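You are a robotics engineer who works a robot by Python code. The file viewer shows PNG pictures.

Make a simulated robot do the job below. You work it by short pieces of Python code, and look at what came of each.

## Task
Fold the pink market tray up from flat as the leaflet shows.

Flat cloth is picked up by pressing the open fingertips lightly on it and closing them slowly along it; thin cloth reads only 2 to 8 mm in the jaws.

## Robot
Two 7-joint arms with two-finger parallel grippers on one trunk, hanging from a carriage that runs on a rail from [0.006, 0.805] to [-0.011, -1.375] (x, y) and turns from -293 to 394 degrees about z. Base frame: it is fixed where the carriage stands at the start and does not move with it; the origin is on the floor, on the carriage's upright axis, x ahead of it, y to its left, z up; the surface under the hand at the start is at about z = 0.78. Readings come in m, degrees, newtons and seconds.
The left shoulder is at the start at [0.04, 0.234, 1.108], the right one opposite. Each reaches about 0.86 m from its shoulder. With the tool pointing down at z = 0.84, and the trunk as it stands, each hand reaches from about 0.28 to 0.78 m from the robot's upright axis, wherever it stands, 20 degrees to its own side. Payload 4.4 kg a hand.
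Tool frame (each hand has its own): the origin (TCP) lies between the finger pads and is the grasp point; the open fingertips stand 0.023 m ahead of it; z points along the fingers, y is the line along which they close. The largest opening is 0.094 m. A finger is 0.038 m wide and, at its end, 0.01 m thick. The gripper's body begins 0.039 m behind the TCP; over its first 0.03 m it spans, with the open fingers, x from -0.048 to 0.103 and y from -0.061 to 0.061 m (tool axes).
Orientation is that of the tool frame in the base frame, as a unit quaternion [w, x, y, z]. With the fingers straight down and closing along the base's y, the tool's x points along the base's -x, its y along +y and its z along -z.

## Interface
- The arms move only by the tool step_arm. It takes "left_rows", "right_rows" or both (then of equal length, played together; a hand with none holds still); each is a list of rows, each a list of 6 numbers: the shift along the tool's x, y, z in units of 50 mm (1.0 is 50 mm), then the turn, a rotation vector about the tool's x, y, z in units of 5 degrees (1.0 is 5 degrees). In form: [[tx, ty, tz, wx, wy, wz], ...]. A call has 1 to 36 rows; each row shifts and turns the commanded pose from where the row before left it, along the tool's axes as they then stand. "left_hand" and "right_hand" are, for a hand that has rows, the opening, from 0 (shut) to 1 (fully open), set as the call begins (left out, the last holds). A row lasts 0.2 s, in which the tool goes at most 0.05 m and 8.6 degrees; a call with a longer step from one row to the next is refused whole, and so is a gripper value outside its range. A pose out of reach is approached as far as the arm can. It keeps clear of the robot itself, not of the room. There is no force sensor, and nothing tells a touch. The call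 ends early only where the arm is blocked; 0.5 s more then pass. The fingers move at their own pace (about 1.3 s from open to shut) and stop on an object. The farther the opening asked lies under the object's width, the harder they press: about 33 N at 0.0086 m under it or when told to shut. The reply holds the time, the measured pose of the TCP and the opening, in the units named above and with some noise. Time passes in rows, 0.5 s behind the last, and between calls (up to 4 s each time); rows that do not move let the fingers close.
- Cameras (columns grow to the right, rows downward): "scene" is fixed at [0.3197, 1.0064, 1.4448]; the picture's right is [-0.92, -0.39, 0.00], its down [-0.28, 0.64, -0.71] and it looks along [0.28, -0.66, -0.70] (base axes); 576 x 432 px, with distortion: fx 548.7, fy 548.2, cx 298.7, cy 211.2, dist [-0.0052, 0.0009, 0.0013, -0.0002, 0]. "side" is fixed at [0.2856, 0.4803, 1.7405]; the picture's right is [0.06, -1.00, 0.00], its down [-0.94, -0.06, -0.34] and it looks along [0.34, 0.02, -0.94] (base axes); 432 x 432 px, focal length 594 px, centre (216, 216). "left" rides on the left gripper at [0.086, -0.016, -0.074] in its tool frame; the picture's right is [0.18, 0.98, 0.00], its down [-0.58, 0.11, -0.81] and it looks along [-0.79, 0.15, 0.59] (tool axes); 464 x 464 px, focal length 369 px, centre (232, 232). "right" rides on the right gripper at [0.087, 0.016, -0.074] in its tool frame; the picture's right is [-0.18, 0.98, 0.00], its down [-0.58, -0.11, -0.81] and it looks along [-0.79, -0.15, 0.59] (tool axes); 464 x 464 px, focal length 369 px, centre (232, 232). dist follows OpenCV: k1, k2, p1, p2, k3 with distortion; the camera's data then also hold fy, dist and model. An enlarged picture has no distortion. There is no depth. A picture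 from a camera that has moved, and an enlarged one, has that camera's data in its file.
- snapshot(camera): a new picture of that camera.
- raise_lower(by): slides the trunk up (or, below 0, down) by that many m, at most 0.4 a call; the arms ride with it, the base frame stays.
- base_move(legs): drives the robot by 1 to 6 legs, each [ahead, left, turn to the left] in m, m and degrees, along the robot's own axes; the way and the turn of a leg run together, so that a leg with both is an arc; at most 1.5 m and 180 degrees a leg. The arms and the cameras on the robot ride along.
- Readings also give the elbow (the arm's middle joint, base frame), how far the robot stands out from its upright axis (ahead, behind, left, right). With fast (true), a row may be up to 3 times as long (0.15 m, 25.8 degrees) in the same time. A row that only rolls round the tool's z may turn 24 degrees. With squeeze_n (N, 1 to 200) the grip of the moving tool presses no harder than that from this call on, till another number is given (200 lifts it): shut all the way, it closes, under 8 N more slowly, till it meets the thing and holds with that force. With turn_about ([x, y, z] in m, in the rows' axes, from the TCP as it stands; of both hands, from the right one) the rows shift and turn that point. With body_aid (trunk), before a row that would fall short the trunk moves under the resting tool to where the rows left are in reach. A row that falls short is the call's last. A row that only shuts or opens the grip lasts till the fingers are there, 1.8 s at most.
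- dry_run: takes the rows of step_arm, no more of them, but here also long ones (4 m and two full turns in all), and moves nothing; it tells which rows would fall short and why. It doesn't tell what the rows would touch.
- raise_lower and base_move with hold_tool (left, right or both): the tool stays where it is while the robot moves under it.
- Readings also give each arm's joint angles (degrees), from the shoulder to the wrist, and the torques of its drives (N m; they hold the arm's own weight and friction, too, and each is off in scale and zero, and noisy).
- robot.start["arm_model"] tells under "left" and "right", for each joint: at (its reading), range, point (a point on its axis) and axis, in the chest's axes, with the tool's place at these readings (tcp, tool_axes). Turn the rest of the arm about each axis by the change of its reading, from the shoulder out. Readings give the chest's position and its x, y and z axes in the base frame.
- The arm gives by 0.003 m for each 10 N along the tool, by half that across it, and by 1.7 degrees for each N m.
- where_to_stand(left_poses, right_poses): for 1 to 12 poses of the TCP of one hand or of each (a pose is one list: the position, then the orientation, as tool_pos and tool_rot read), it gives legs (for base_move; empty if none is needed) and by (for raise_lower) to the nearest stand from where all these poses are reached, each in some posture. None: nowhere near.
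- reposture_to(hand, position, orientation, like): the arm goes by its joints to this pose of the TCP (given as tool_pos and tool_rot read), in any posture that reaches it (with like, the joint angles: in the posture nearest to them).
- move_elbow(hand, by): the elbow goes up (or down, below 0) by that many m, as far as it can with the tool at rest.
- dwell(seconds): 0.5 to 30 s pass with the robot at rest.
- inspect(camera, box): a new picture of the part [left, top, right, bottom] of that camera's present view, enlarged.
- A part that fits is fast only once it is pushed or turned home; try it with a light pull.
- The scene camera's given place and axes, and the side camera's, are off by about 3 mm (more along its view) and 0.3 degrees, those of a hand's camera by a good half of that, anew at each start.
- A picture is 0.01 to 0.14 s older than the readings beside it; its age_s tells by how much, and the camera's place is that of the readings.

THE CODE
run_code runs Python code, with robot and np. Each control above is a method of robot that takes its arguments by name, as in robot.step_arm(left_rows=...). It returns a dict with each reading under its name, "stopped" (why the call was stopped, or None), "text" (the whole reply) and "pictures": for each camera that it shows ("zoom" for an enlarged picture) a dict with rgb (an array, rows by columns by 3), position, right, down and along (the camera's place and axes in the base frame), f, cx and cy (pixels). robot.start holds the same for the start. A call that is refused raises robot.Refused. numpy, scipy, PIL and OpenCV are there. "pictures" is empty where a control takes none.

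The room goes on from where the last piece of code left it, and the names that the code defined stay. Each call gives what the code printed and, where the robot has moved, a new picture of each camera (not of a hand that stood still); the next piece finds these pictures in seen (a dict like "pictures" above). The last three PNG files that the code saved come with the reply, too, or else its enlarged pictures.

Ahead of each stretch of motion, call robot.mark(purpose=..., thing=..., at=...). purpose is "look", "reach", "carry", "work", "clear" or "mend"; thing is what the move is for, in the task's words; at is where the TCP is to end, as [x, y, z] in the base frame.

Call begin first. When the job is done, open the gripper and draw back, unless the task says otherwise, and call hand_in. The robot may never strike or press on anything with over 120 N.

Request:
begin()

```text
The code runs in /workdir/runs/start0.
time: 0.0
left_tool_pos: [0.3637, 0.3878, 1.0631]
left_tool_rot: [-0.001, 0.0, 1.0, 0.0]
left_gripper_width: 0.0941
left_joint angles: [64.6, 75.5, -38.6, 125.9, 101.2, -115.2, 50.1]
left_joint torques: [9.78, 6.61, 6.54, -1.37, -0.05, -0.07, 0.08]
left_elbow: [0.1531, 0.5929, 1.0809]
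right_tool_pos: [0.5167, 0.0265, 1.0308]
right_tool_rot: [0.0, 0.0, 1.0, 0.0]
right_gripper_width: 0.094
right_joint angles: [80.4, 7.2, -62.7, 87.3, 78.2, -115.2, 75.2]
right_joint torques: [23.81, -2.23, 10.54, -0.27, 0.09, 0.27, 0.06]
right_elbow: [0.4129, -0.2545, 1.0577]
trunk travel left (down, up): [-0.325, 0.445]
robot x, y, heading: [-0.0038, 0.0014, -0.1]
stands out: [0.566, 0.094, 0.671, 0.327]
chest position: [0.0009, 0.0003, 1.1085]
chest axes: [[1.0, 0.0, 0.0], [0.0, 1.0, 0.0], [0.0, 0.0, 1.0]]
at 0 s; pictures: scene, right, left, side
```

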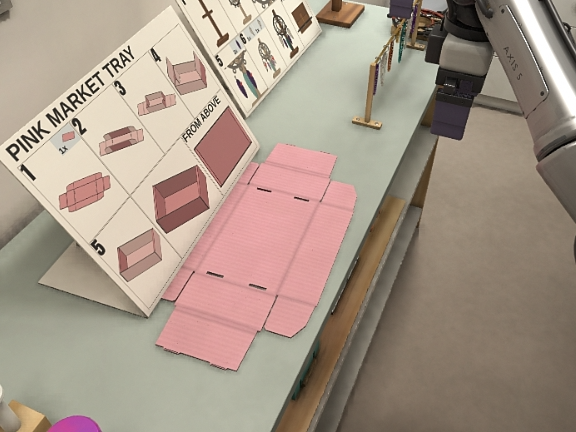

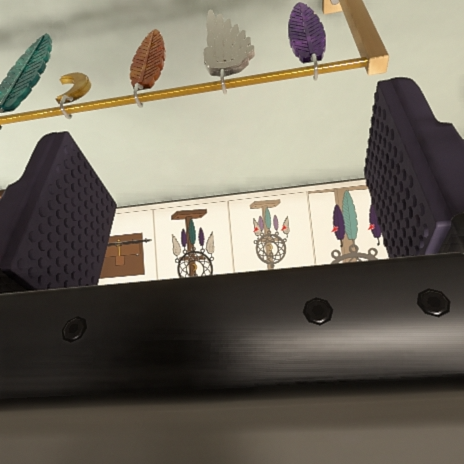

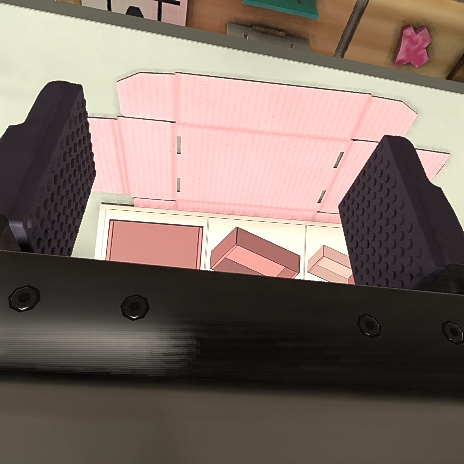

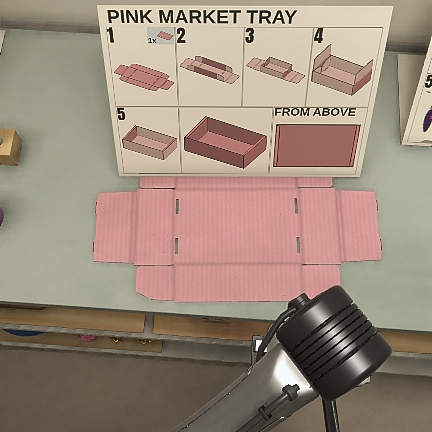

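```python
from PIL import Image
import json
print(robot.start.keys())
print(json.dumps(robot.start['arm_model'],default=str))
def sv(p,name):
    Image.fromarray(np.asarray(p['rgb']).astype(np.uint8)).save(name)
r=robot.inspect(camera='side',box=[100,20,250,110]); sv(r['pictures']['zoom'],'a.png')
print({k:v for k,v in r['pictures']['zoom'].items() if k!='rgb'}, r['pictures']['zoom']['rgb'].shape)
r=robot.inspect(camera='side',box=[240,20,390,110]); sv(r['pictures']['zoom'],'b.png')
r=robot.inspect(camera='side',box=[110,100,370,180]); sv(r['pictures']['zoom'],'c.png')
```

```text
dict_keys(['stopped', 'text', 'time', 'left_tool_pos', 'left_tool_rot', 'left_gripper_width', 'left_joint angles', 'left_joint torques', 'left_elbow', 'right_tool_pos', 'right_tool_rot', 'right_gripper_width', 'right_joint angles', 'right_joint torques', 'right_elbow', 'trunk travel left (down, up)', 'robot x, y, heading', 'stands out', 'chest position', 'chest axes', 'pictures', 'arm_model'])
{"left": {"at": [64.59, 75.53, -38.59, 125.89, 101.17, -115.17, 50.09], "range": [[-66.0, 170.0], [-23.0, 147.0], [-147.0, 147.0], [2.0, 144.0], [-164.0, 164.0], [-115.0, 115.0], [-172.0, 172.0]], "point": [[0.04, 0.1614, 0.0], [0.04, 0.2344, 0.0], [0.0654, 0.3431, -0.012], [0.1521, 0.5921, -0.0261], [0.2345, 0.5415, 0.0236], [0.3632, 0.3879, 0.1176], [0.3631, 0.3879, 0.0626]], "axis": [[0.0, -1.0, 0.0], [0.4291, 0.0, 0.9033], [-0.2257, -0.9683, 0.1072], [0.416, -0.1953, -0.8882], [-0.5814, 0.6939, -0.4248], [-0.7666, -0.6421, 0.0003], [0.0006, -0.0002, 1.0]], "slides": [false, false, false, false, false, false, false], "tcp": [0.3631, 0.3879, -0.0444], "tool_axes": [[-1.0, -0.0008, 0.0006], [-0.0008, 1.0, 0.0002], [-0.0006, 0.0002, -1.0]]}, "right": {"at": [80.45, 7.2, -62.74, 87.34, 78.21, -115.17, 75.18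], "range": [[-66.0, 170.0], [-23.0, 147.0], [-147.0, 147.0], [2.0, 144.0], [-164.0, 164.0], [-115.0, 115.0], [-172.0, 172.0]], "point": [[0.04, -0.1614, 0.0], [0.04, -0.2343, 0.0], [0.1499, -0.2484, -0.0185], [0.4122, -0.2537, -0.0481], [0.4666, -0.1678, -0.0096], [0.5177, 0.0259, 0.0845], [0.5178, 0.0259, 0.0295]], "axis": [[0.0, -1.0, 0.0], [-0.1659, 0.0, -0.9861], [0.9784, -0.1254, -0.1646], [0.0909, -0.4544, 0.8861], [0.2312, 0.8751, 0.4251], [0.9668, -0.2556, 0.0004], [0.0004, -0.0003, -1.0]], "slides": [false, false, false, false, false, false, false], "tcp": [0.5178, 0.0259, -0.0775], "tool_axes": [[-1.0, -0.0001, -0.0004], [-0.0001, 1.0, -0.0003], [0.0004, -0.0003, -1.0]]}}
{'position': array([0.2856, 0.4803, 1.7405]), 'right': array([ 0.0596, -0.9982,  0.    ]), 'down': array([-0.9386, -0.056 , -0.3403]), 'along': array([ 0.3397,  0.0203, -0.9403]), 'f': 1709.2, 'cx': 334.1, 'cy': 622.1, 'age_s': 0.101} (432, 432, 3)
at 1 s; pictures: a.png, b.png, c.png
```

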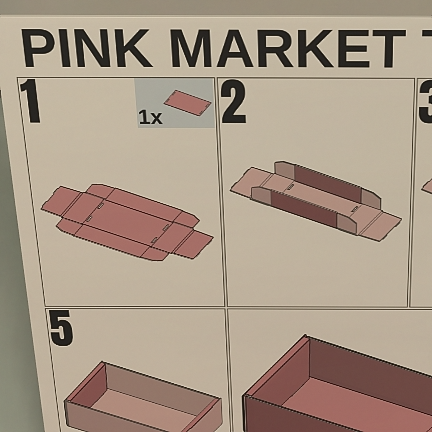

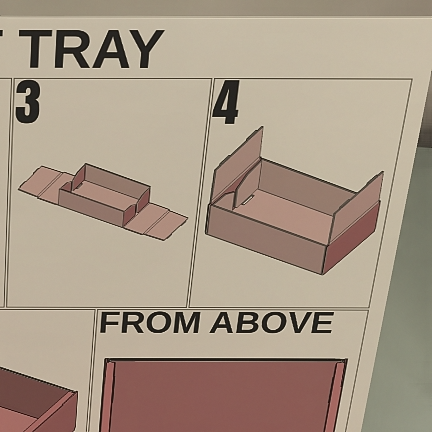

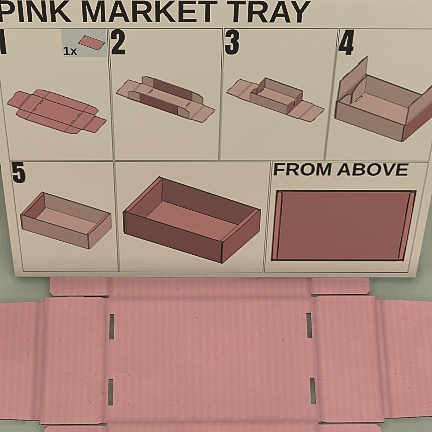

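```python
Z={}
def zoom(cam,box,name,scale=2):
    r=robot.inspect(camera=cam,box=box); p=r['pictures']['zoom']; Z[name]=p
    im=Image.fromarray(np.asarray(p['rgb']).astype(np.uint8))
    im=im.resize((im.width*scale,im.height*scale),Image.LANCZOS); im.save(name+'.png'); return p
zoom('side',[170,40,250,100],'a'); zoom('side',[240,35,385,100],'b'); zoom('side',[80,150,240,310],'c')
```

```text
at 1 s; pictures: a.png, b.png, c.png
```

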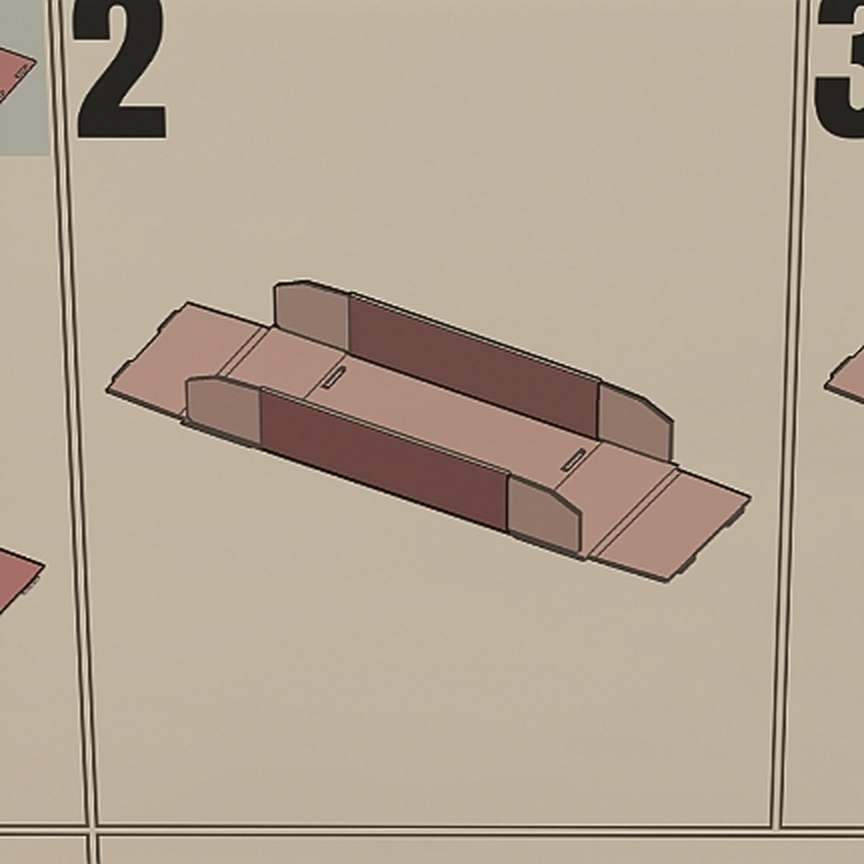

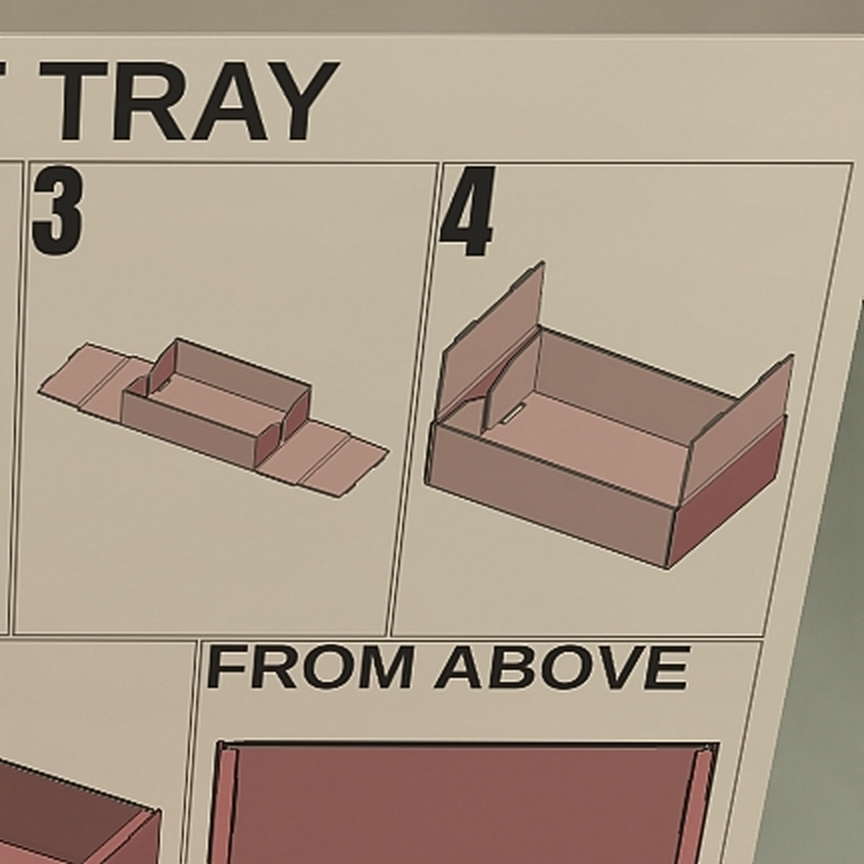

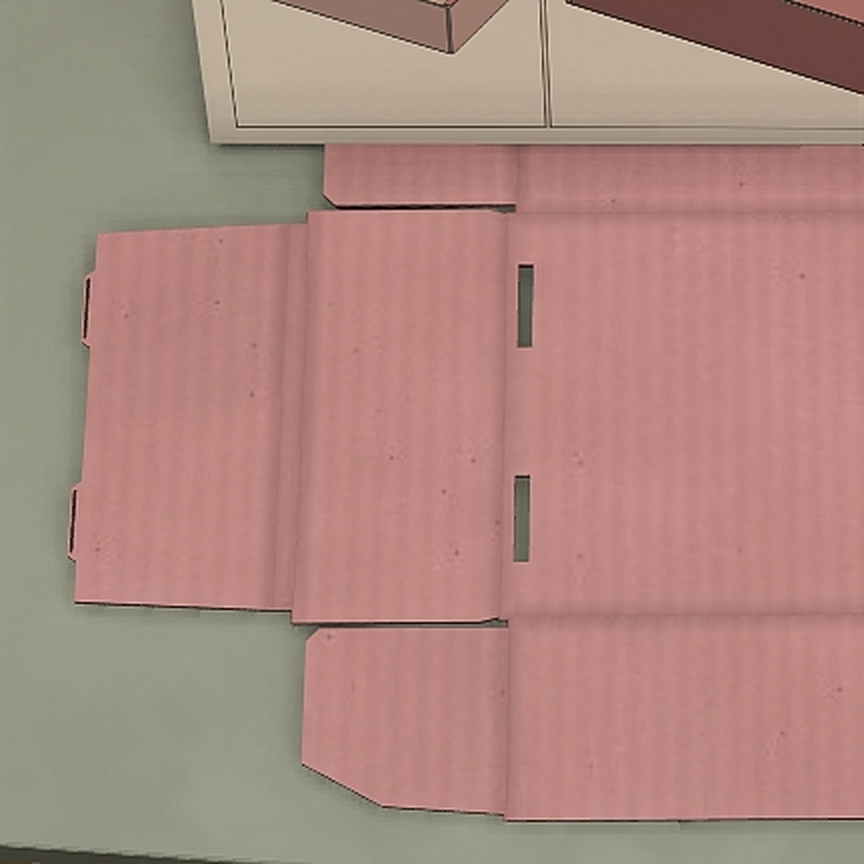

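```python
zoom('side',[235,160,395,320],'d'); zoom('scene',[140,230,320,380],'e'); zoom('scene',[220,130,370,250],'f')
```

```text
at 1 s; pictures: d.png, e.png, f.png
```

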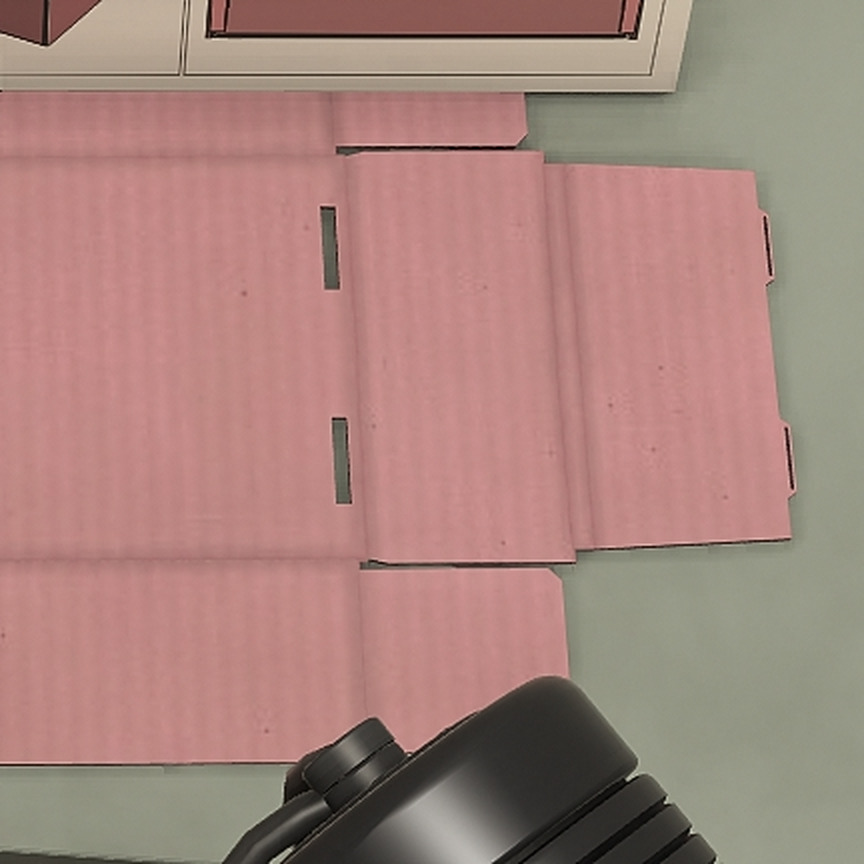

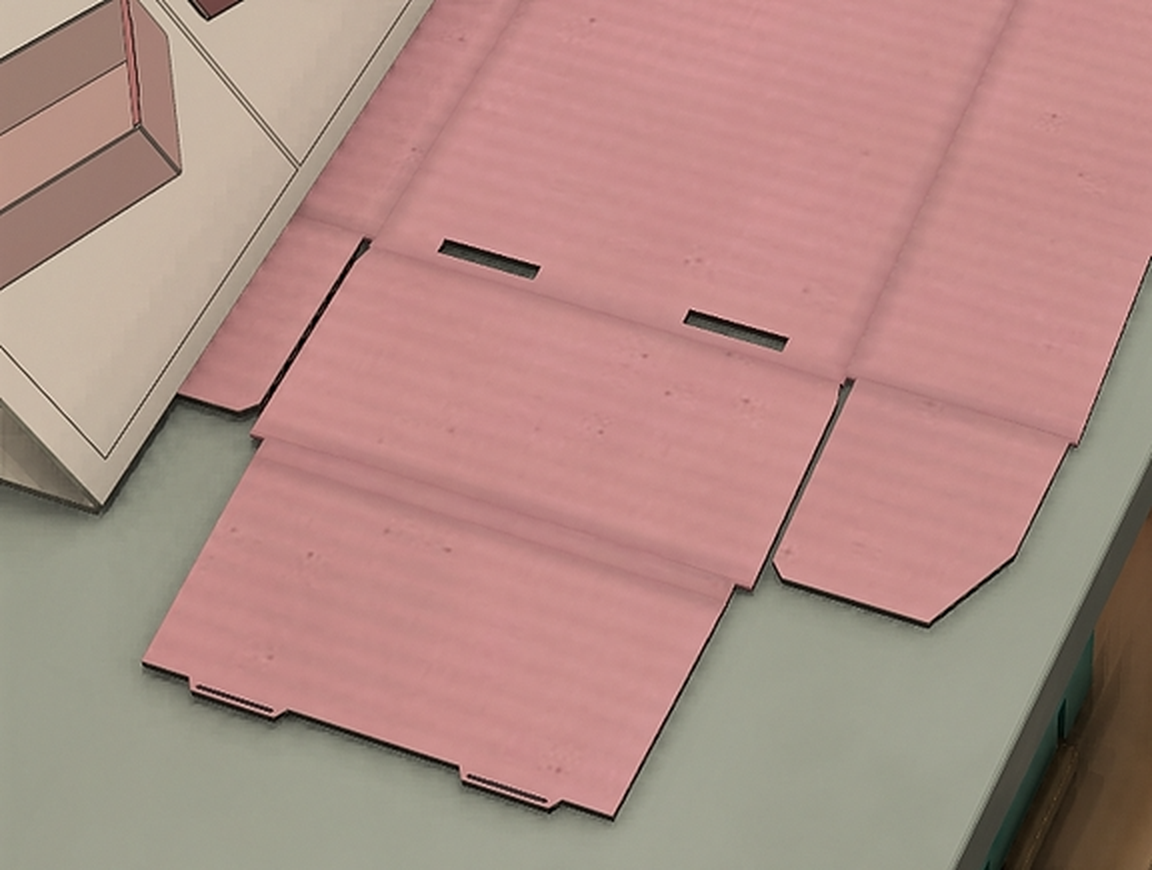

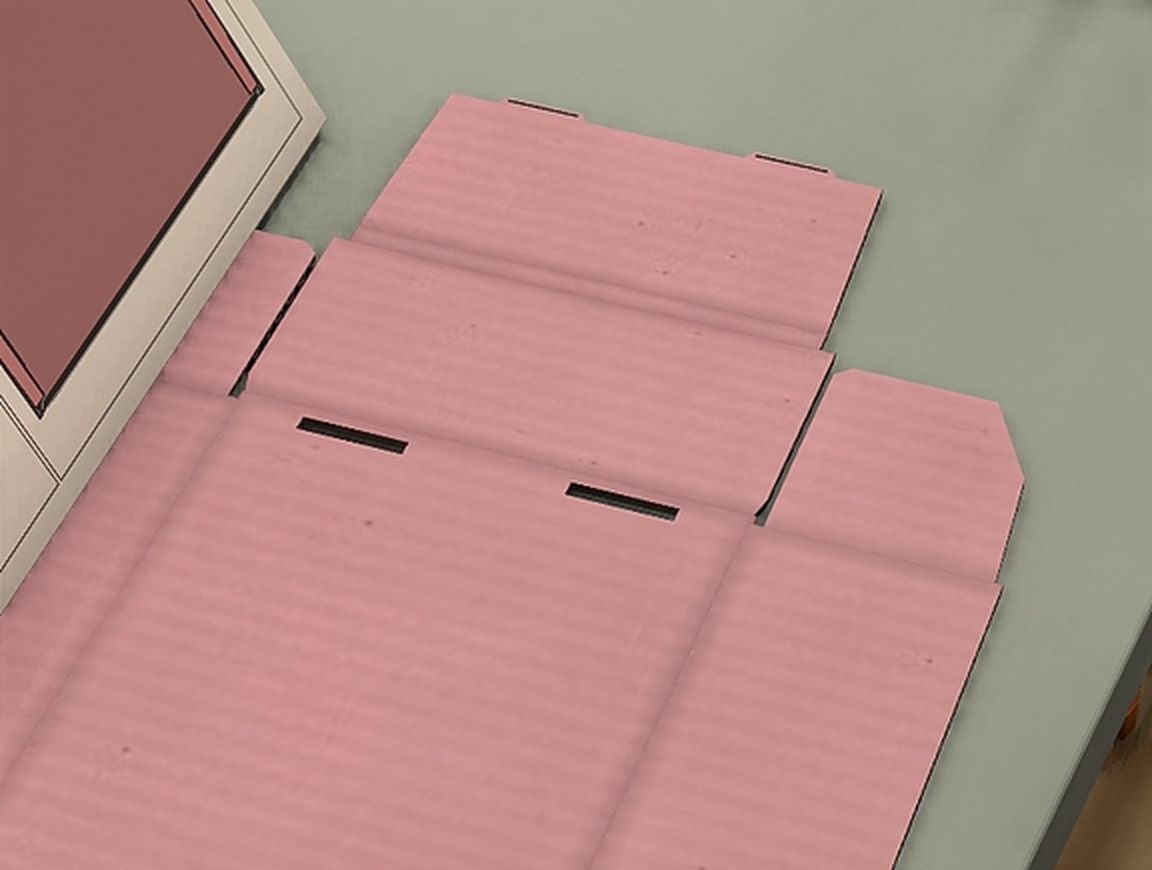

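```python
def ray(p,u,v,s=1):
    # u,v in coordinates of picture scaled by s
    u=(u+0.5)/s-0.5; v=(v+0.5)/s-0.5
    d=np.array(p['along'])+np.array(p['right'])*(u-p['cx'])/p['f']+np.array(p['down'])*(v-p['cy'])/p.get('fy',p['f'])
    return np.array(p['position'],float), d/np.linalg.norm(d)
def tri(*rays):
    A=np.zeros((3,3));b=np.zeros(3)
    for o,d in rays:
        M=np.eye(3)-np.outer(d,d);A+=M;b+=M@o
    x=np.linalg.solve(A,b)
    return x,[float(np.linalg.norm(np.cross(x-o,d))) for o,d in rays]
def onz(r,z):
    o,d=r; return o+d*(z-o[2])/d[2]
def proj(p,X,s=1):
    X=np.asarray(X,float)-np.array(p['position'])
    z=X@np.array(p['along'])
    u=p['cx']+p['f']*(X@np.array(p['right']))/z; v=p['cy']+p.get('fy',p['f'])*(X@np.array(p['down']))/z
    return np.stack([(u+.5)*s-.5,(v+.5)*s-.5],-1)
np.set_printoptions(precision=4,suppress=True,linewidth=150)
pairs={'L inner far':(('c',98,234),('e',143,661)),
'L inner near':(('c',75,602),('e',613,816)),
'L outer far':(('c',307,212),('e',252,435)),
'L outer near':(('c',291,622),('e',752,587)),
'L ear near cham1':(('c',302,764),('e',930,623)),
'L ear near cham2':(('c',383,805),('e',1016,556)),
'L near wall corner':(('c',506,820),('e',1077,443)),
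'L slot far, far inner':(('c',534,264),('e',445,239)),
'L slot near, near inner':(('c',529,561),('e',789,338)),
'leaflet corner L':(('c',210,142),('e',101,510)),
'leaflet corner R':(('d',676,91),('f',326,119)),
'R inner far':(('d',754,171),('f',451,94)),
'R inner near':(('d',791,539),('f',881,189)),
'R outer far':(('d',543,152),('f',332,238)),
'R outer near':(('d',576,562),('f',834,353)),
'R slot far, far inner':(('d',320,206),('f',296,429)),
'R slot near, near inner':(('d',337,504),('f',675,520)),
}
for k,(a,b) in pairs.items():
    x,e=tri(ray(Z[a[0]],a[1],a[2],2),ray(Z[b[0]],b[1],b[2],2)); print(k,x,np.round(e,4))
zoom('scene',[20,200,200,335],'g'); zoom('left',[60,40,260,240],'h'); zoom('left',[264,60,464,260],'i')
```

```text
L inner far [0.6601 0.7073 0.7883] [0.0009 0.0009]
L inner near [0.5391 0.6991 0.7873] [0.0013 0.0013]
L outer far [0.672  0.6413 0.7877] [0.0008 0.0008]
L outer near [0.5367 0.632  0.7874] [0.0013 0.0013]
L ear near cham1 [0.4931 0.624  0.7868] [0.0015 0.0015]
L ear near cham2 [0.4818 0.5983 0.7865] [0.0012 0.0012]
L near wall corner [0.4802 0.561  0.7857] [0.0018 0.0018]
L slot far, far inner [0.6588 0.5671 0.7875] [0.0012 0.0012]
L slot near, near inner [0.5607 0.5606 0.7871] [0.0014 0.0014]
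leaflet corner L [0.6941 0.6752 0.7879] [0.0006 0.0006]
leaflet corner R [0.7203 0.2534 0.7865] [0.0019 0.0019]
R inner far [0.6945 0.2287 0.7851] [0.0021 0.0021]
R inner near [0.5726 0.221  0.7847] [0.0026 0.0026]
R outer far [0.6973 0.2965 0.785 ] [0.0022 0.0022]
R outer near [0.561  0.2874 0.7848] [0.0023 0.0023]
R slot far, far inner [0.6728 0.3682 0.7868] [0.0016 0.0016]
R slot near, near inner [0.5743 0.3614 0.7865] [0.002 0.002]
at 1 s; pictures: g.png, h.png, i.png
```

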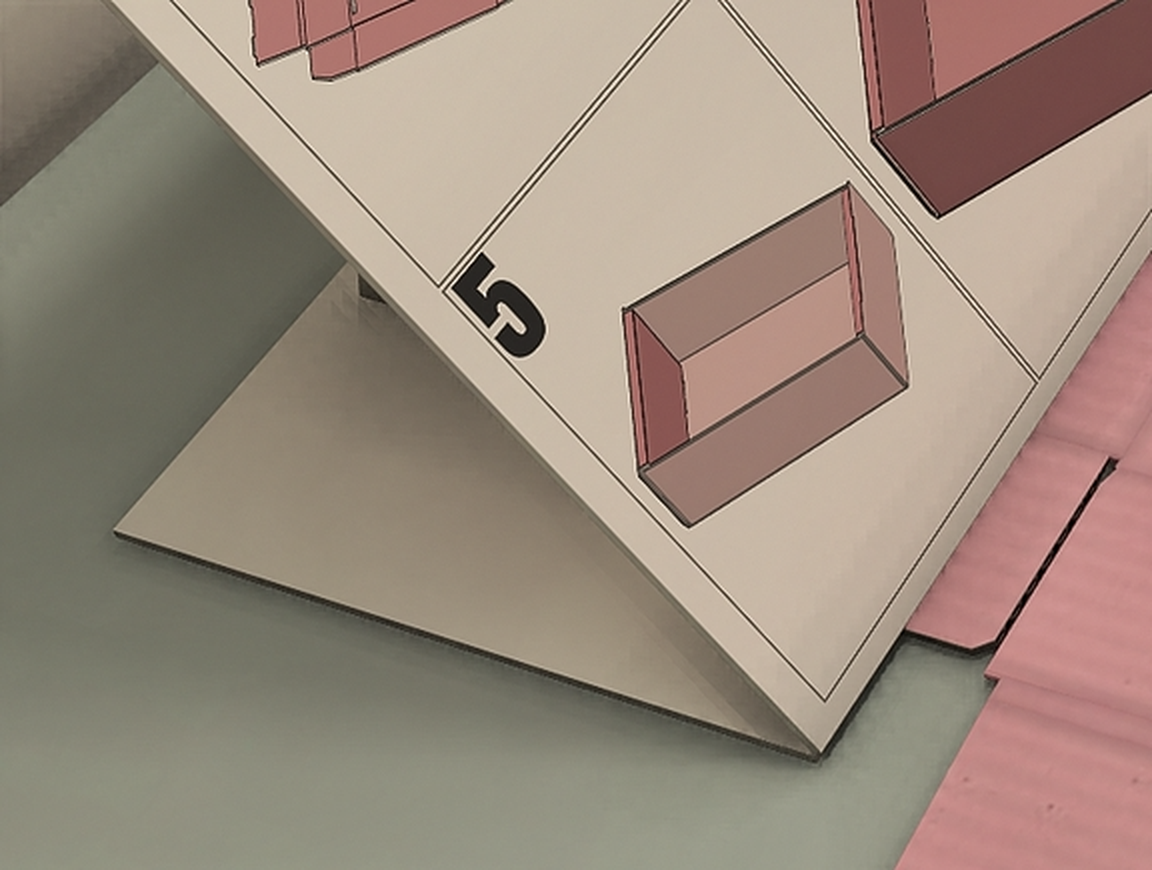

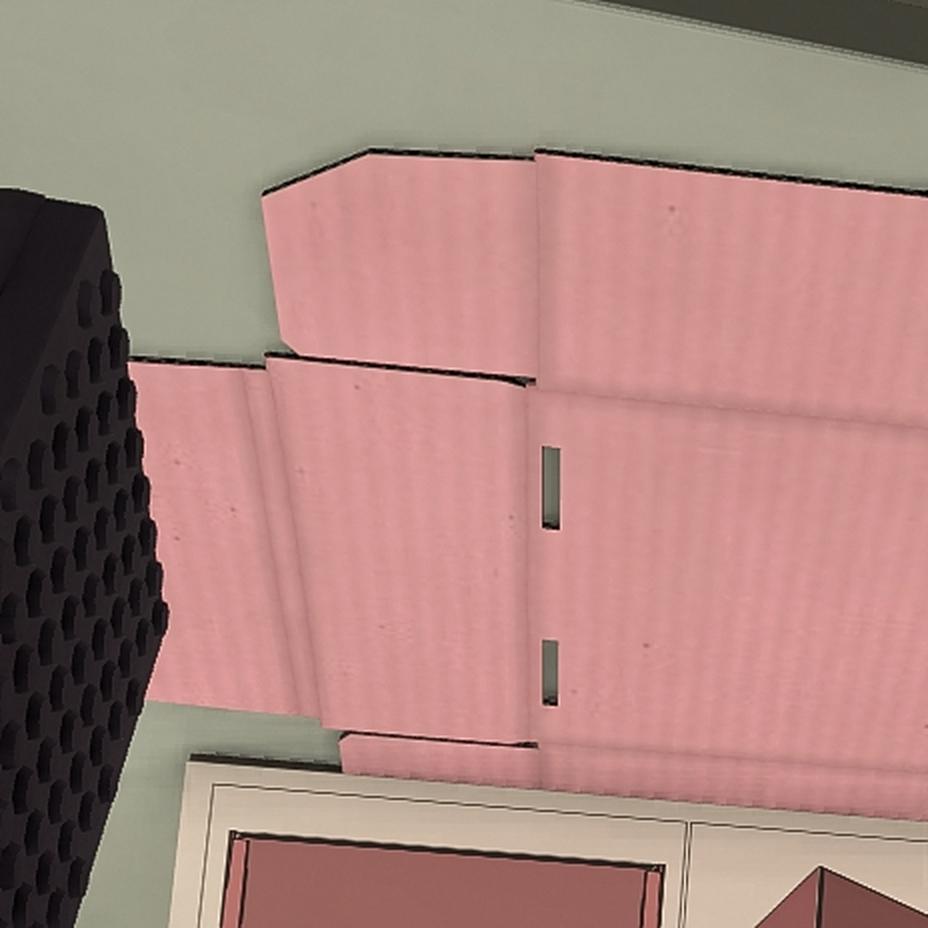

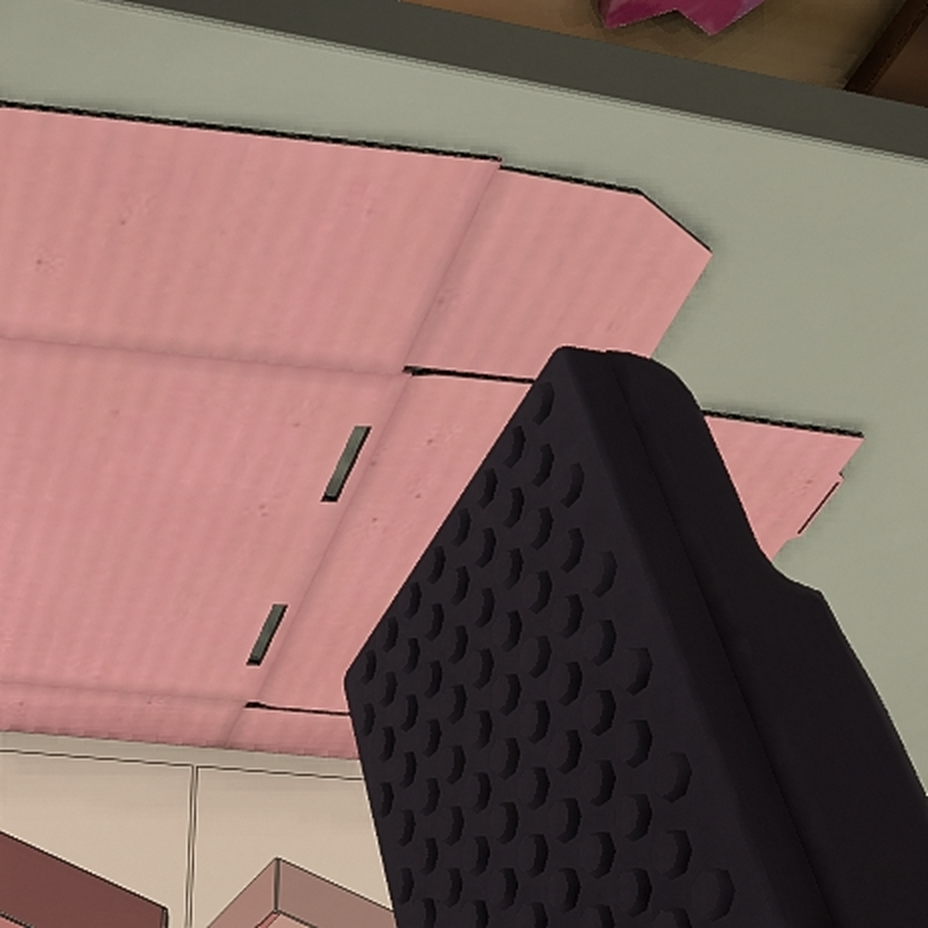

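```python
zoom('scene',[380,0,540,150],'j'); zoom('left',[0,60,200,290],'k'); zoom('right',[300,60,464,280],'l')
for k in ['scene','side','left','right']:
    print(k,{a:b for a,b in robot.start['pictures'][k].items() if a!='rgb'})
```

```text
scene {'position': array([0.3197, 1.0064, 1.4448]), 'right': array([-0.9197, -0.3926,  0.    ]), 'down': array([-0.2751,  0.6443, -0.7135]), 'along': array([ 0.2802, -0.6562, -0.7006]), 'f': 548.7, 'cx': 298.7, 'cy': 211.2, 'fy': 548.2, 'dist': array([-0.0052,  0.0009,  0.0013, -0.0002,  0.    ]), 'model': 'radial', 'age_s': 0.093}
side {'position': array([0.2856, 0.4803, 1.7405]), 'right': array([ 0.0596, -0.9982,  0.    ]), 'down': array([-0.9386, -0.056 , -0.3403]), 'along': array([ 0.3397,  0.0203, -0.9403]), 'f': 593.5, 'cx': 216.0, 'cy': 216.0, 'age_s': 0.099}
left {'position': array([0.2776, 0.3711, 1.1368]), 'right': array([-0.1847,  0.9828,  0.0007]), 'down': array([0.5823, 0.1089, 0.8057]), 'along': array([ 0.7918,  0.1492, -0.5923]), 'f': 369.0, 'cx': 232.0, 'cy': 232.0, 'age_s': 0.093}
right {'position': array([0.4301, 0.0424, 1.1049]), 'right': array([ 0.1843,  0.9828, -0.0016]), 'down': array([ 0.5814, -0.1077,  0.8064]), 'along': array([ 0.7925, -0.1496, -0.5913]), 'f': 369.0, 'cx': 232.0, 'cy': 232.0, 'age_s': 0.115}
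at 1 s; pictures: j.png, k.png, l.png
```

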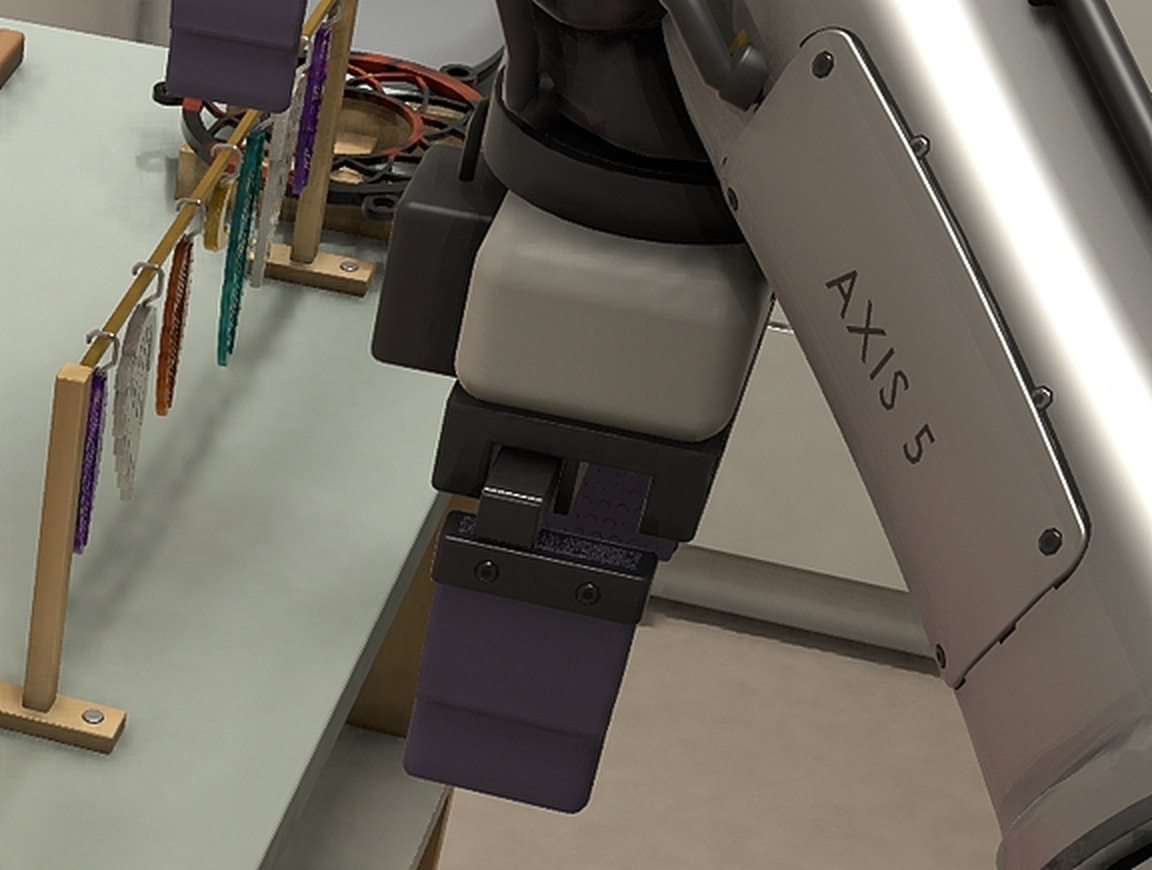

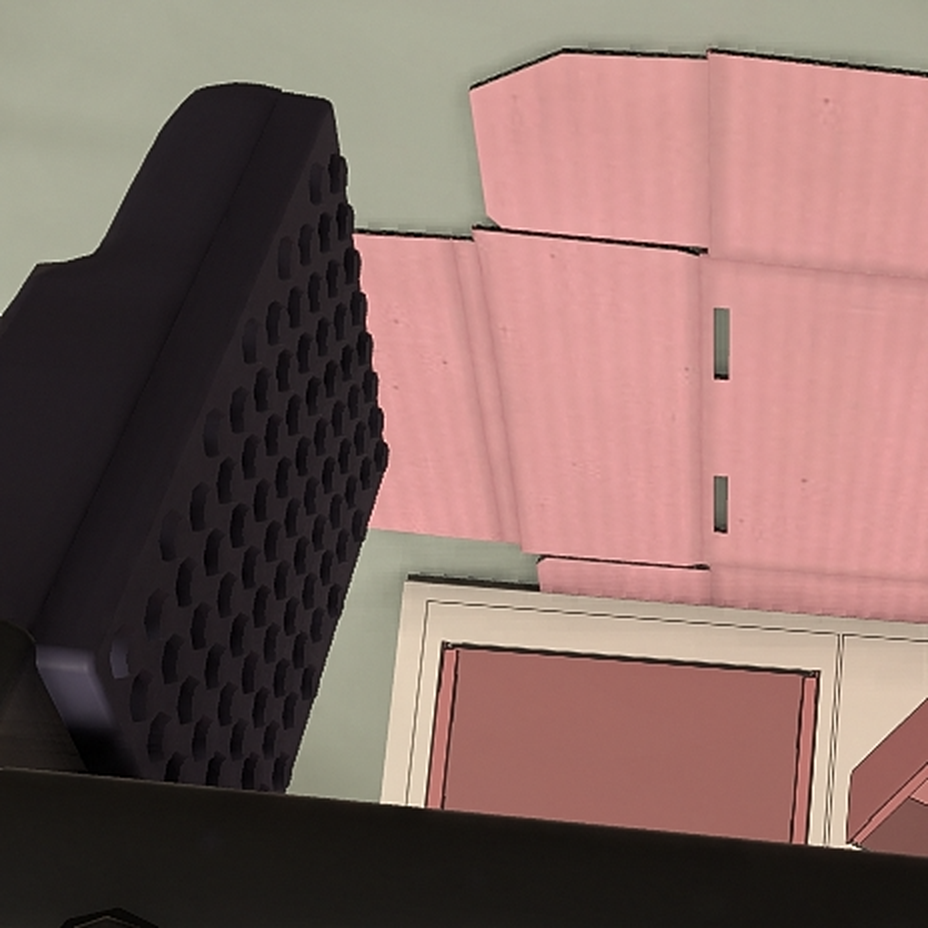

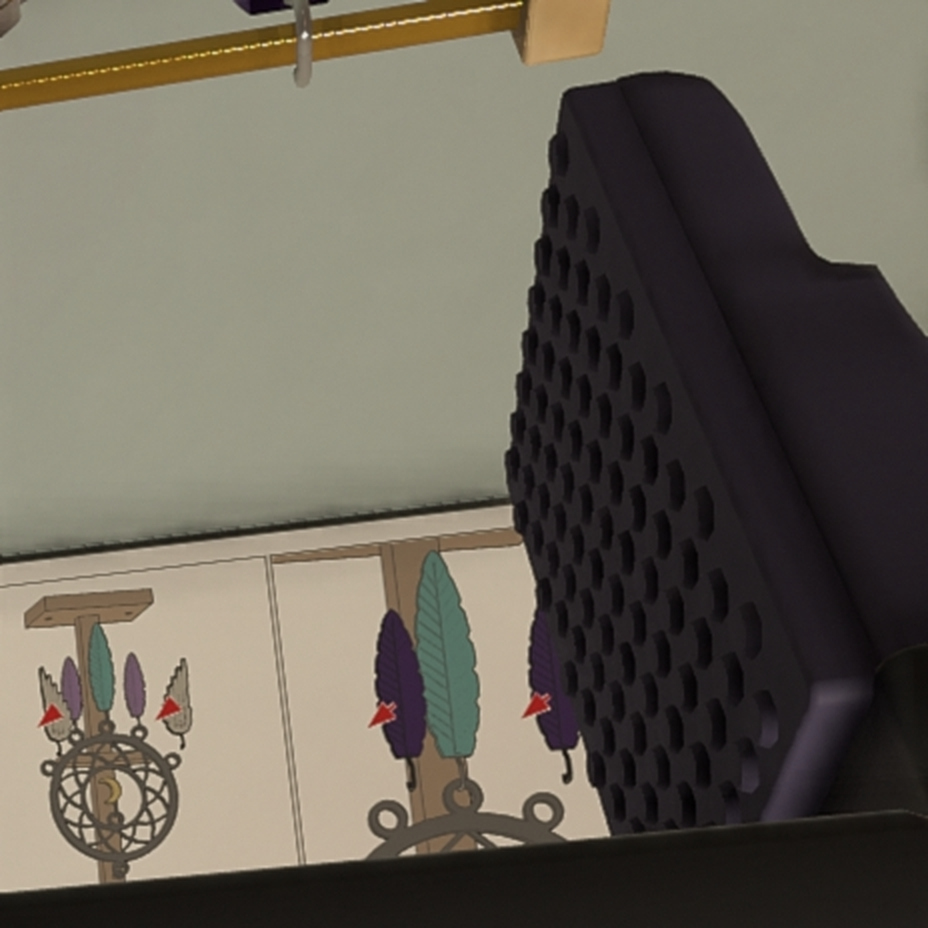

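```python
from scipy.optimize import least_squares
from scipy.spatial.transform import Rotation as Rot
import cv2
# model params
names=['x0','y0','z0','yaw','iw_x','iw_y','ow_x','ow_y','lw_x','lw_y','c1x','c1y','c2x','c2y','sx1','sx0','sy']
p0=np.array([.616,.464,.786,4.0,.061,.24,.068,.173,.13,.106,.112,.168,.127,.143,.049,.022,.1])
obs=[ # pic,u,v,(px,py),(sx,sy)
('c',98,234,'iw',1,1),('e',143,661,'iw',1,1),('c',75,602,'iw',-1,1),('e',613,816,'iw',-1,1),('i',863,437,'iw',-1,1),
('d',754,171,'iw',1,-1),('f',451,94,'iw',1,-1),('d',791,539,'iw',-1,-1),('f',881,189,'iw',-1,-1),
('c',307,212,'ow',1,1),('e',252,435,'ow',1,1),('c',291,622,'ow',-1,1),('e',752,587,'ow',-1,1),
('d',543,152,'ow',1,-1),('f',332,238,'ow',1,-1),('d',576,562,'ow',-1,-1),('f',834,353,'ow',-1,-1),('h',266,357,'ow',-1,-1),('h',324,727,'ow',1,-1),
('c',506,820,'lw',-1,1),('e',1077,443,'lw',-1,1),('i',501,162,'lw',-1,1),('f',1002,586,'lw',-1,-1),('h',535,154,'lw',-1,-1),
('c',302,764,'c1',-1,1),('e',930,623,'c1',-1,1),('i',711,253,'c1',-1,1),('f',998,402,'c1',-1,-1),('h',262,197,'c1',-1,-1),
('c',383,805,'c2',-1,1),('e',1016,556,'c2',-1,1),('i',639,194,'c2',-1,1),('f',1024,481,'c2',-1,-1),('h',370,155,'c2',-1,-1),
('c',534,264,'s1',1,1),('e',445,239,'s1',1,1),('c',529,561,'s1',-1,1),('e',789,338,'s1',-1,1),('i',355,426,'s1',-1,1),('i',247,664,'s1',1,1),
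('d',320,206,'s1',1,-1),('f',296,429,'s1',1,-1),('d',337,504,'s1',-1,-1),('f',675,520,'s1',-1,-1),('h',560,448,'s1',-1,-1),('h',558,707,'s1',1,-1),
]
camof={'c':0,'d':0,'e':1,'f':1,'h':2,'i':2}
def corr(p,c):
    R=Rot.from_rotvec(c[3:]).as_matrix(); q=dict(p)
    q['position']=np.array(p['position'])+c[:3]
    for k in ['right','down','along']: q[k]=R@np.array(p[k])
    return q
def mp(P,key,sx,sy):
    d=dict(zip(names,P)); t={'iw':(d['iw_x'],d['iw_y']),'ow':(d['ow_x'],d['ow_y']),'lw':(d['lw_x'],d['lw_y']),'c1':(d['c1x'],d['c1y']),'c2':(d['c2x'],d['c2y']),'s1':(d['sx1'],d['sy'])}[key]
    a=np.radians(d['yaw']); x,y=t[0]*sx,t[1]*sy
    return np.array([d['x0']+x*np.cos(a)-y*np.sin(a),d['y0']+x*np.sin(a)+y*np.cos(a),d['z0']])
def res(v):
    P=v[:len(names)];C=v[len(names):].reshape(3,6);r=[]
    for pic,u,vv,key,sx,sy in obs:
        r+=list((proj(corr(Z[pic],C[camof[pic]]),mp(P,key,sx,sy),2)-[u,vv])/1.0)
    for i,s in enumerate([1,1,.55]):
        r+=list(C[i,:3]/(.0025*s))+list(C[i,3:]/np.radians(.25*s))
    r.append((P[15]-.022)*100)
    return np.array(r)
s=least_squares(res,np.r_[p0,np.zeros(18)],x_scale='jac')
P=s.x[:len(names)];CC=s.x[len(names):].reshape(3,6)
cov=np.linalg.inv(s.jac.T@s.jac)
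for n,a,e in zip(names,P,np.sqrt(np.diag(cov))): print(n,round(a,4),round(e,4))
print(CC[:,:3],np.degrees(CC[:,3:])); print(np.sqrt(np.mean(s.fun[:2*len(obs)]**2)),np.abs(s.fun[:2*len(obs)]).max())
CAM={'side':CC[0],'scene':CC[1]}
def Rz(deg):
    return Rot.from_euler('z',deg,degrees=True).as_matrix()
def rect(p,org,yaw,xr,yr,ppm=4000):
    xs=np.arange(xr[1],xr[0],-1/ppm); ys=np.arange(yr[1],yr[0],-1/ppm)
    Xg,Yg=np.meshgrid(xs,ys,indexing='ij'); L=np.stack([Xg,Yg,0*Xg],-1)@Rz(yaw).T+org
    uv=proj(p,L).astype(np.float32)
    im=cv2.remap(np.asarray(p['rgb']).astype(np.uint8),uv[...,0],uv[...,1],cv2.INTER_CUBIC)
    for x in np.arange(np.ceil(xr[0]*100),xr[1]*100):
        r=int(round((xr[1]-x/100)*ppm)); cv2.line(im,(0,r),(12,r),(0,0,255),1); cv2.putText(im,str(int(x*10)),(14,r+4),0,.4,(0,0,255),1)
    for y in np.arange(np.ceil(yr[0]*100),yr[1]*100):
        c=int(round((yr[1]-y/100)*ppm)); cv2.line(im,(c,0),(c,12),(0,0,255),1); cv2.putText(im,str(int(y*10)),(c-12,24),0,.4,(0,0,255),1)
    return im
Image.fromarray(rect(corr(Z['e'],CC[1]),P[:3],P[3],(-.17,.1),(.06,.26))).save('r1.png')
Image.fromarray(rect(corr(Z['h'],CC[2]),P[:3],P[3],(-.18,.1),(-.26,-.04))).save('r2.png')
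```

```text
x0 0.6155 0.0017
y0 0.465 0.0013
z0 0.778 0.0022
yaw 3.9381 0.1051
iw_x 0.0612 0.0002
iw_y 0.2403 0.0008
ow_x 0.0684 0.0003
ow_y 0.173 0.0006
lw_x 0.1305 0.0005
lw_y 0.1061 0.0004
c1x 0.1127 0.0004
c1y 0.1682 0.0006
c2x 0.1261 0.0005
c2y 0.1429 0.0005
sx1 0.0495 0.0002
sx0 0.022 0.01
sy 0.1002 0.0003
[[ 0.0015  0.0007 -0.0048]
 [ 0.0006  0.0037  0.0011]
 [-0.0006 -0.0013  0.0011]] [[-0.0484  0.1236  0.1576]
 [ 0.1719  0.4483 -0.0881]
 [-0.1742  0.3074  0.0003]]
0.8946400015094141 2.396269383450772
at 1 s; pictures: r1.png, r2.png
```

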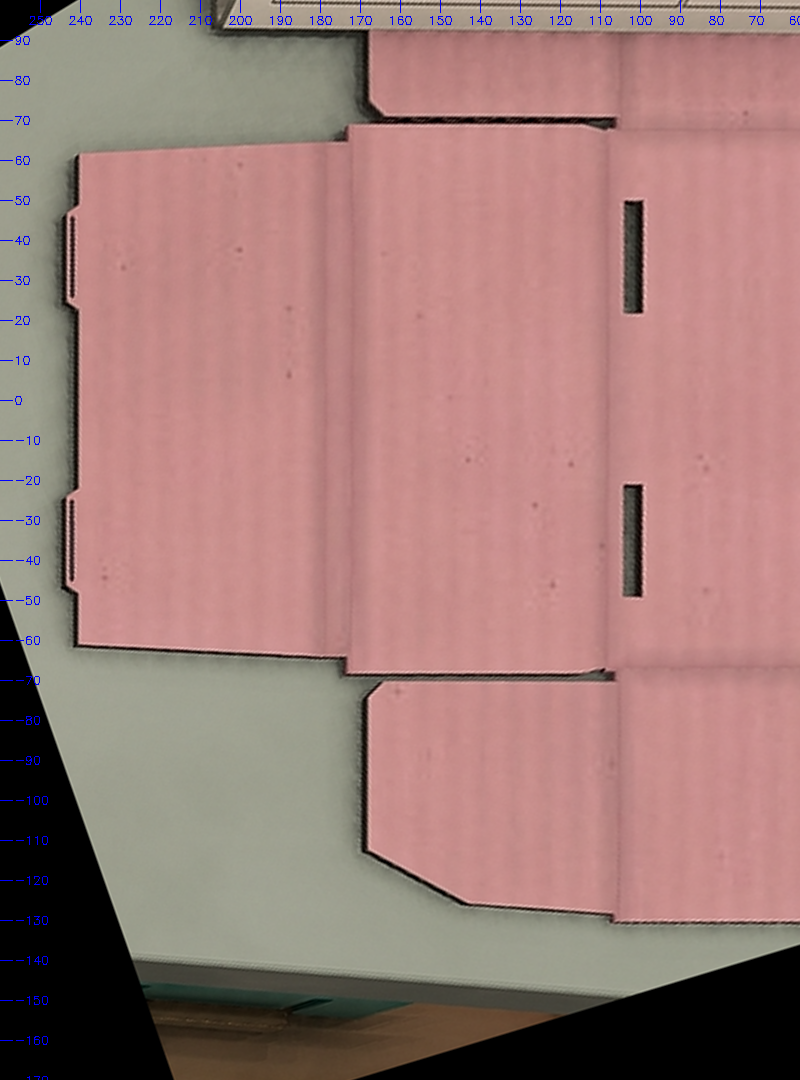

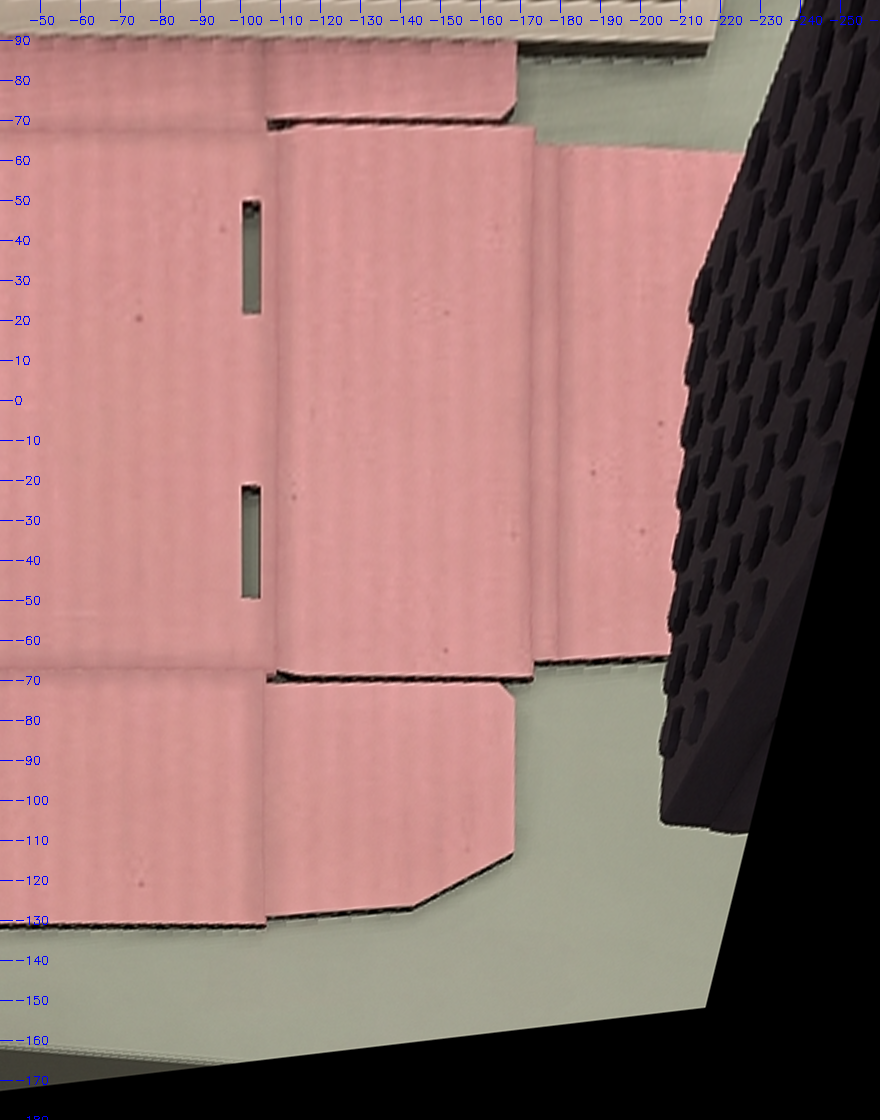

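```python
S0=robot.start['pictures']
sc=corr(S0['scene'],CAM['scene']); sd=corr(S0['side'],CAM['side'])
print('rack top',tri(ray(corr(Z['j'],CAM['scene']),72,372,2),ray(S0['right'],379,63)))
print('leaflet top L',tri(ray(sc,0,150),ray(sd,97,6)), 'top R',tri(ray(sc,175,6),ray(sd,393,6)))
for pic,cam,uv in [('h',CC[2],(570,0)),('h',CC[2],(927,68)),('i',CC[2],(60,0)),('i',CC[2],(927,160)),('e',CC[1],(945,868)),('e',CC[1],(1151,440)),('f',CC[1],(1027,868)),('f',CC[1],(1151,610))]:
    print(pic,onz(ray(corr(Z[pic],cam),*uv,2),P[2]-.002))
lib='''
import numpy as np
from scipy.spatial.transform import Rotation as Rot, Slerp
def q2R(q): return Rot.from_quat([q[1],q[2],q[3],q[0]]).as_matrix()
def R2q(R):
    q=Rot.from_matrix(R).as_quat(); return [q[3],q[0],q[1],q[2]]
def Rx(d): return Rot.from_euler('x',d,degrees=True).as_matrix()
def Ry(d): return Rot.from_euler('y',d,degrees=True).as_matrix()
DOWN=np.diag([-1.,1,-1])
def seg(a,b,step=.04,ang=7.5,n=None):
    p0,R0=a;p1,R1=b
    w=Rot.from_matrix(R0.T@R1).as_rotvec()
    if n is None: n=max(1,int(np.ceil(max(np.linalg.norm(p1-p0)/step,np.degrees(np.linalg.norm(w))/ang)-1e-9)))
    return [(p0+(p1-p0)*k/n,R0@Rot.from_rotvec(w*k/n).as_matrix()) for k in range(1,n+1)]
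def chain(a,wps):
    out=[]
    for w in wps:
        kw=w[2] if len(w)>2 else {}
        out+=seg(a,(np.array(w[0],float),w[1]),**kw); a=out[-1]
    return out
def torows(a,poses):
    rows=[]
    for b in poses:
        rows.append([float(v) for v in np.r_[a[1].T@(b[0]-a[0])/.05,np.degrees(Rot.from_matrix(a[1].T@b[1]).as_rotvec())/5]]); a=b
    return rows
'''
exec(lib)
CMD={}; LAST=robot.start
def sync(r=None,hands=('left','right')):
    r=r or LAST
    for h in hands: CMD[h]=(np.array(r[h+'_tool_pos'],float),q2R(r[h+'_tool_rot']))
sync()
def mkargs(left,right):
    a={};n=max(len(left or []),len(right or []))
    for h,ps in (('left',left),('right',right)):
        if ps: a[h+'_rows']=torows(CMD[h],list(ps)+[ps[-1]]*(n-len(ps)))
    return a
def dry(left=None,right=None):
    r=robot.dry_run(**mkargs(left,right)); print(r['text']); return r
def report(r):
    for h in ('left','right'):
        dp=np.array(r[h+'_tool_pos'])-CMD[h][0]; dw=np.degrees(Rot.from_matrix(q2R(r[h+'_tool_rot'])@CMD[h][1].T).as_rotvec())
        print(h,'pos',np.array(r[h+'_tool_pos']),'err mm',np.round(dp*1000,1),'deg',np.round(dw,2),'w',r[h+'_gripper_width'],'q',r[h+'_joint angles'])
def go(left=None,right=None,lh=None,rh=None,quiet=False,**kw):
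    global LAST
    a=mkargs(left,right)
    if lh is not None:a['left_hand']=lh
    if rh is not None:a['right_hand']=rh
    r=robot.step_arm(**a,**kw); LAST=r
    if left: CMD['left']=left[-1]
    if right: CMD['right']=right[-1]
    if r['stopped']: print('STOPPED',r['stopped']); print(r['text'])
    if not quiet: report(r)
    return r
print(robot.where_to_stand(left_poses=[[.61,.505,.80]+R2q(DOWN),[.505,.505,.80]+R2q(DOWN),[.44,.62,.77]+R2q(Ry(-50)@DOWN)],right_poses=[[.59,.40,.80]+R2q(Rz(90)@DOWN),[.44,.30,.77]+R2q(Ry(-50)@DOWN)]))
```

```text
rack top (array([0.5505, 0.1   , 0.9154]), [0.0019028016596190982, 0.001902801659619097])
leaflet top L (array([0.8365, 0.6827, 1.0458]), [0.002210141043812718, 0.0022101410438127174]) top R (array([0.8648, 0.2639, 1.041 ]), [0.003841890806945744, 0.0038418908069458987])
h [0.4581 0.3549 0.776 ]
h [0.4583 0.4315 0.776 ]
i [0.4605 0.4499 0.776 ]
i [0.4601 0.6615 0.776 ]
e [0.463  0.6815 0.776 ]
e [0.4618 0.5524 0.776 ]
f [0.4588 0.4316 0.776 ]
f [0.4579 0.3424 0.776 ]
{'stopped': None, 'text': 'legs: [[0.0029, 0.3702, 0.0], [0.0, 0.0, 15.0]]\nby: 0.0', 'legs': [[0.0029, 0.3702, 0.0], [0.0, 0.0, 15.0]], 'by': 0.0, 'pictures': {}}
at 1 s; pictures: scene, side
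```

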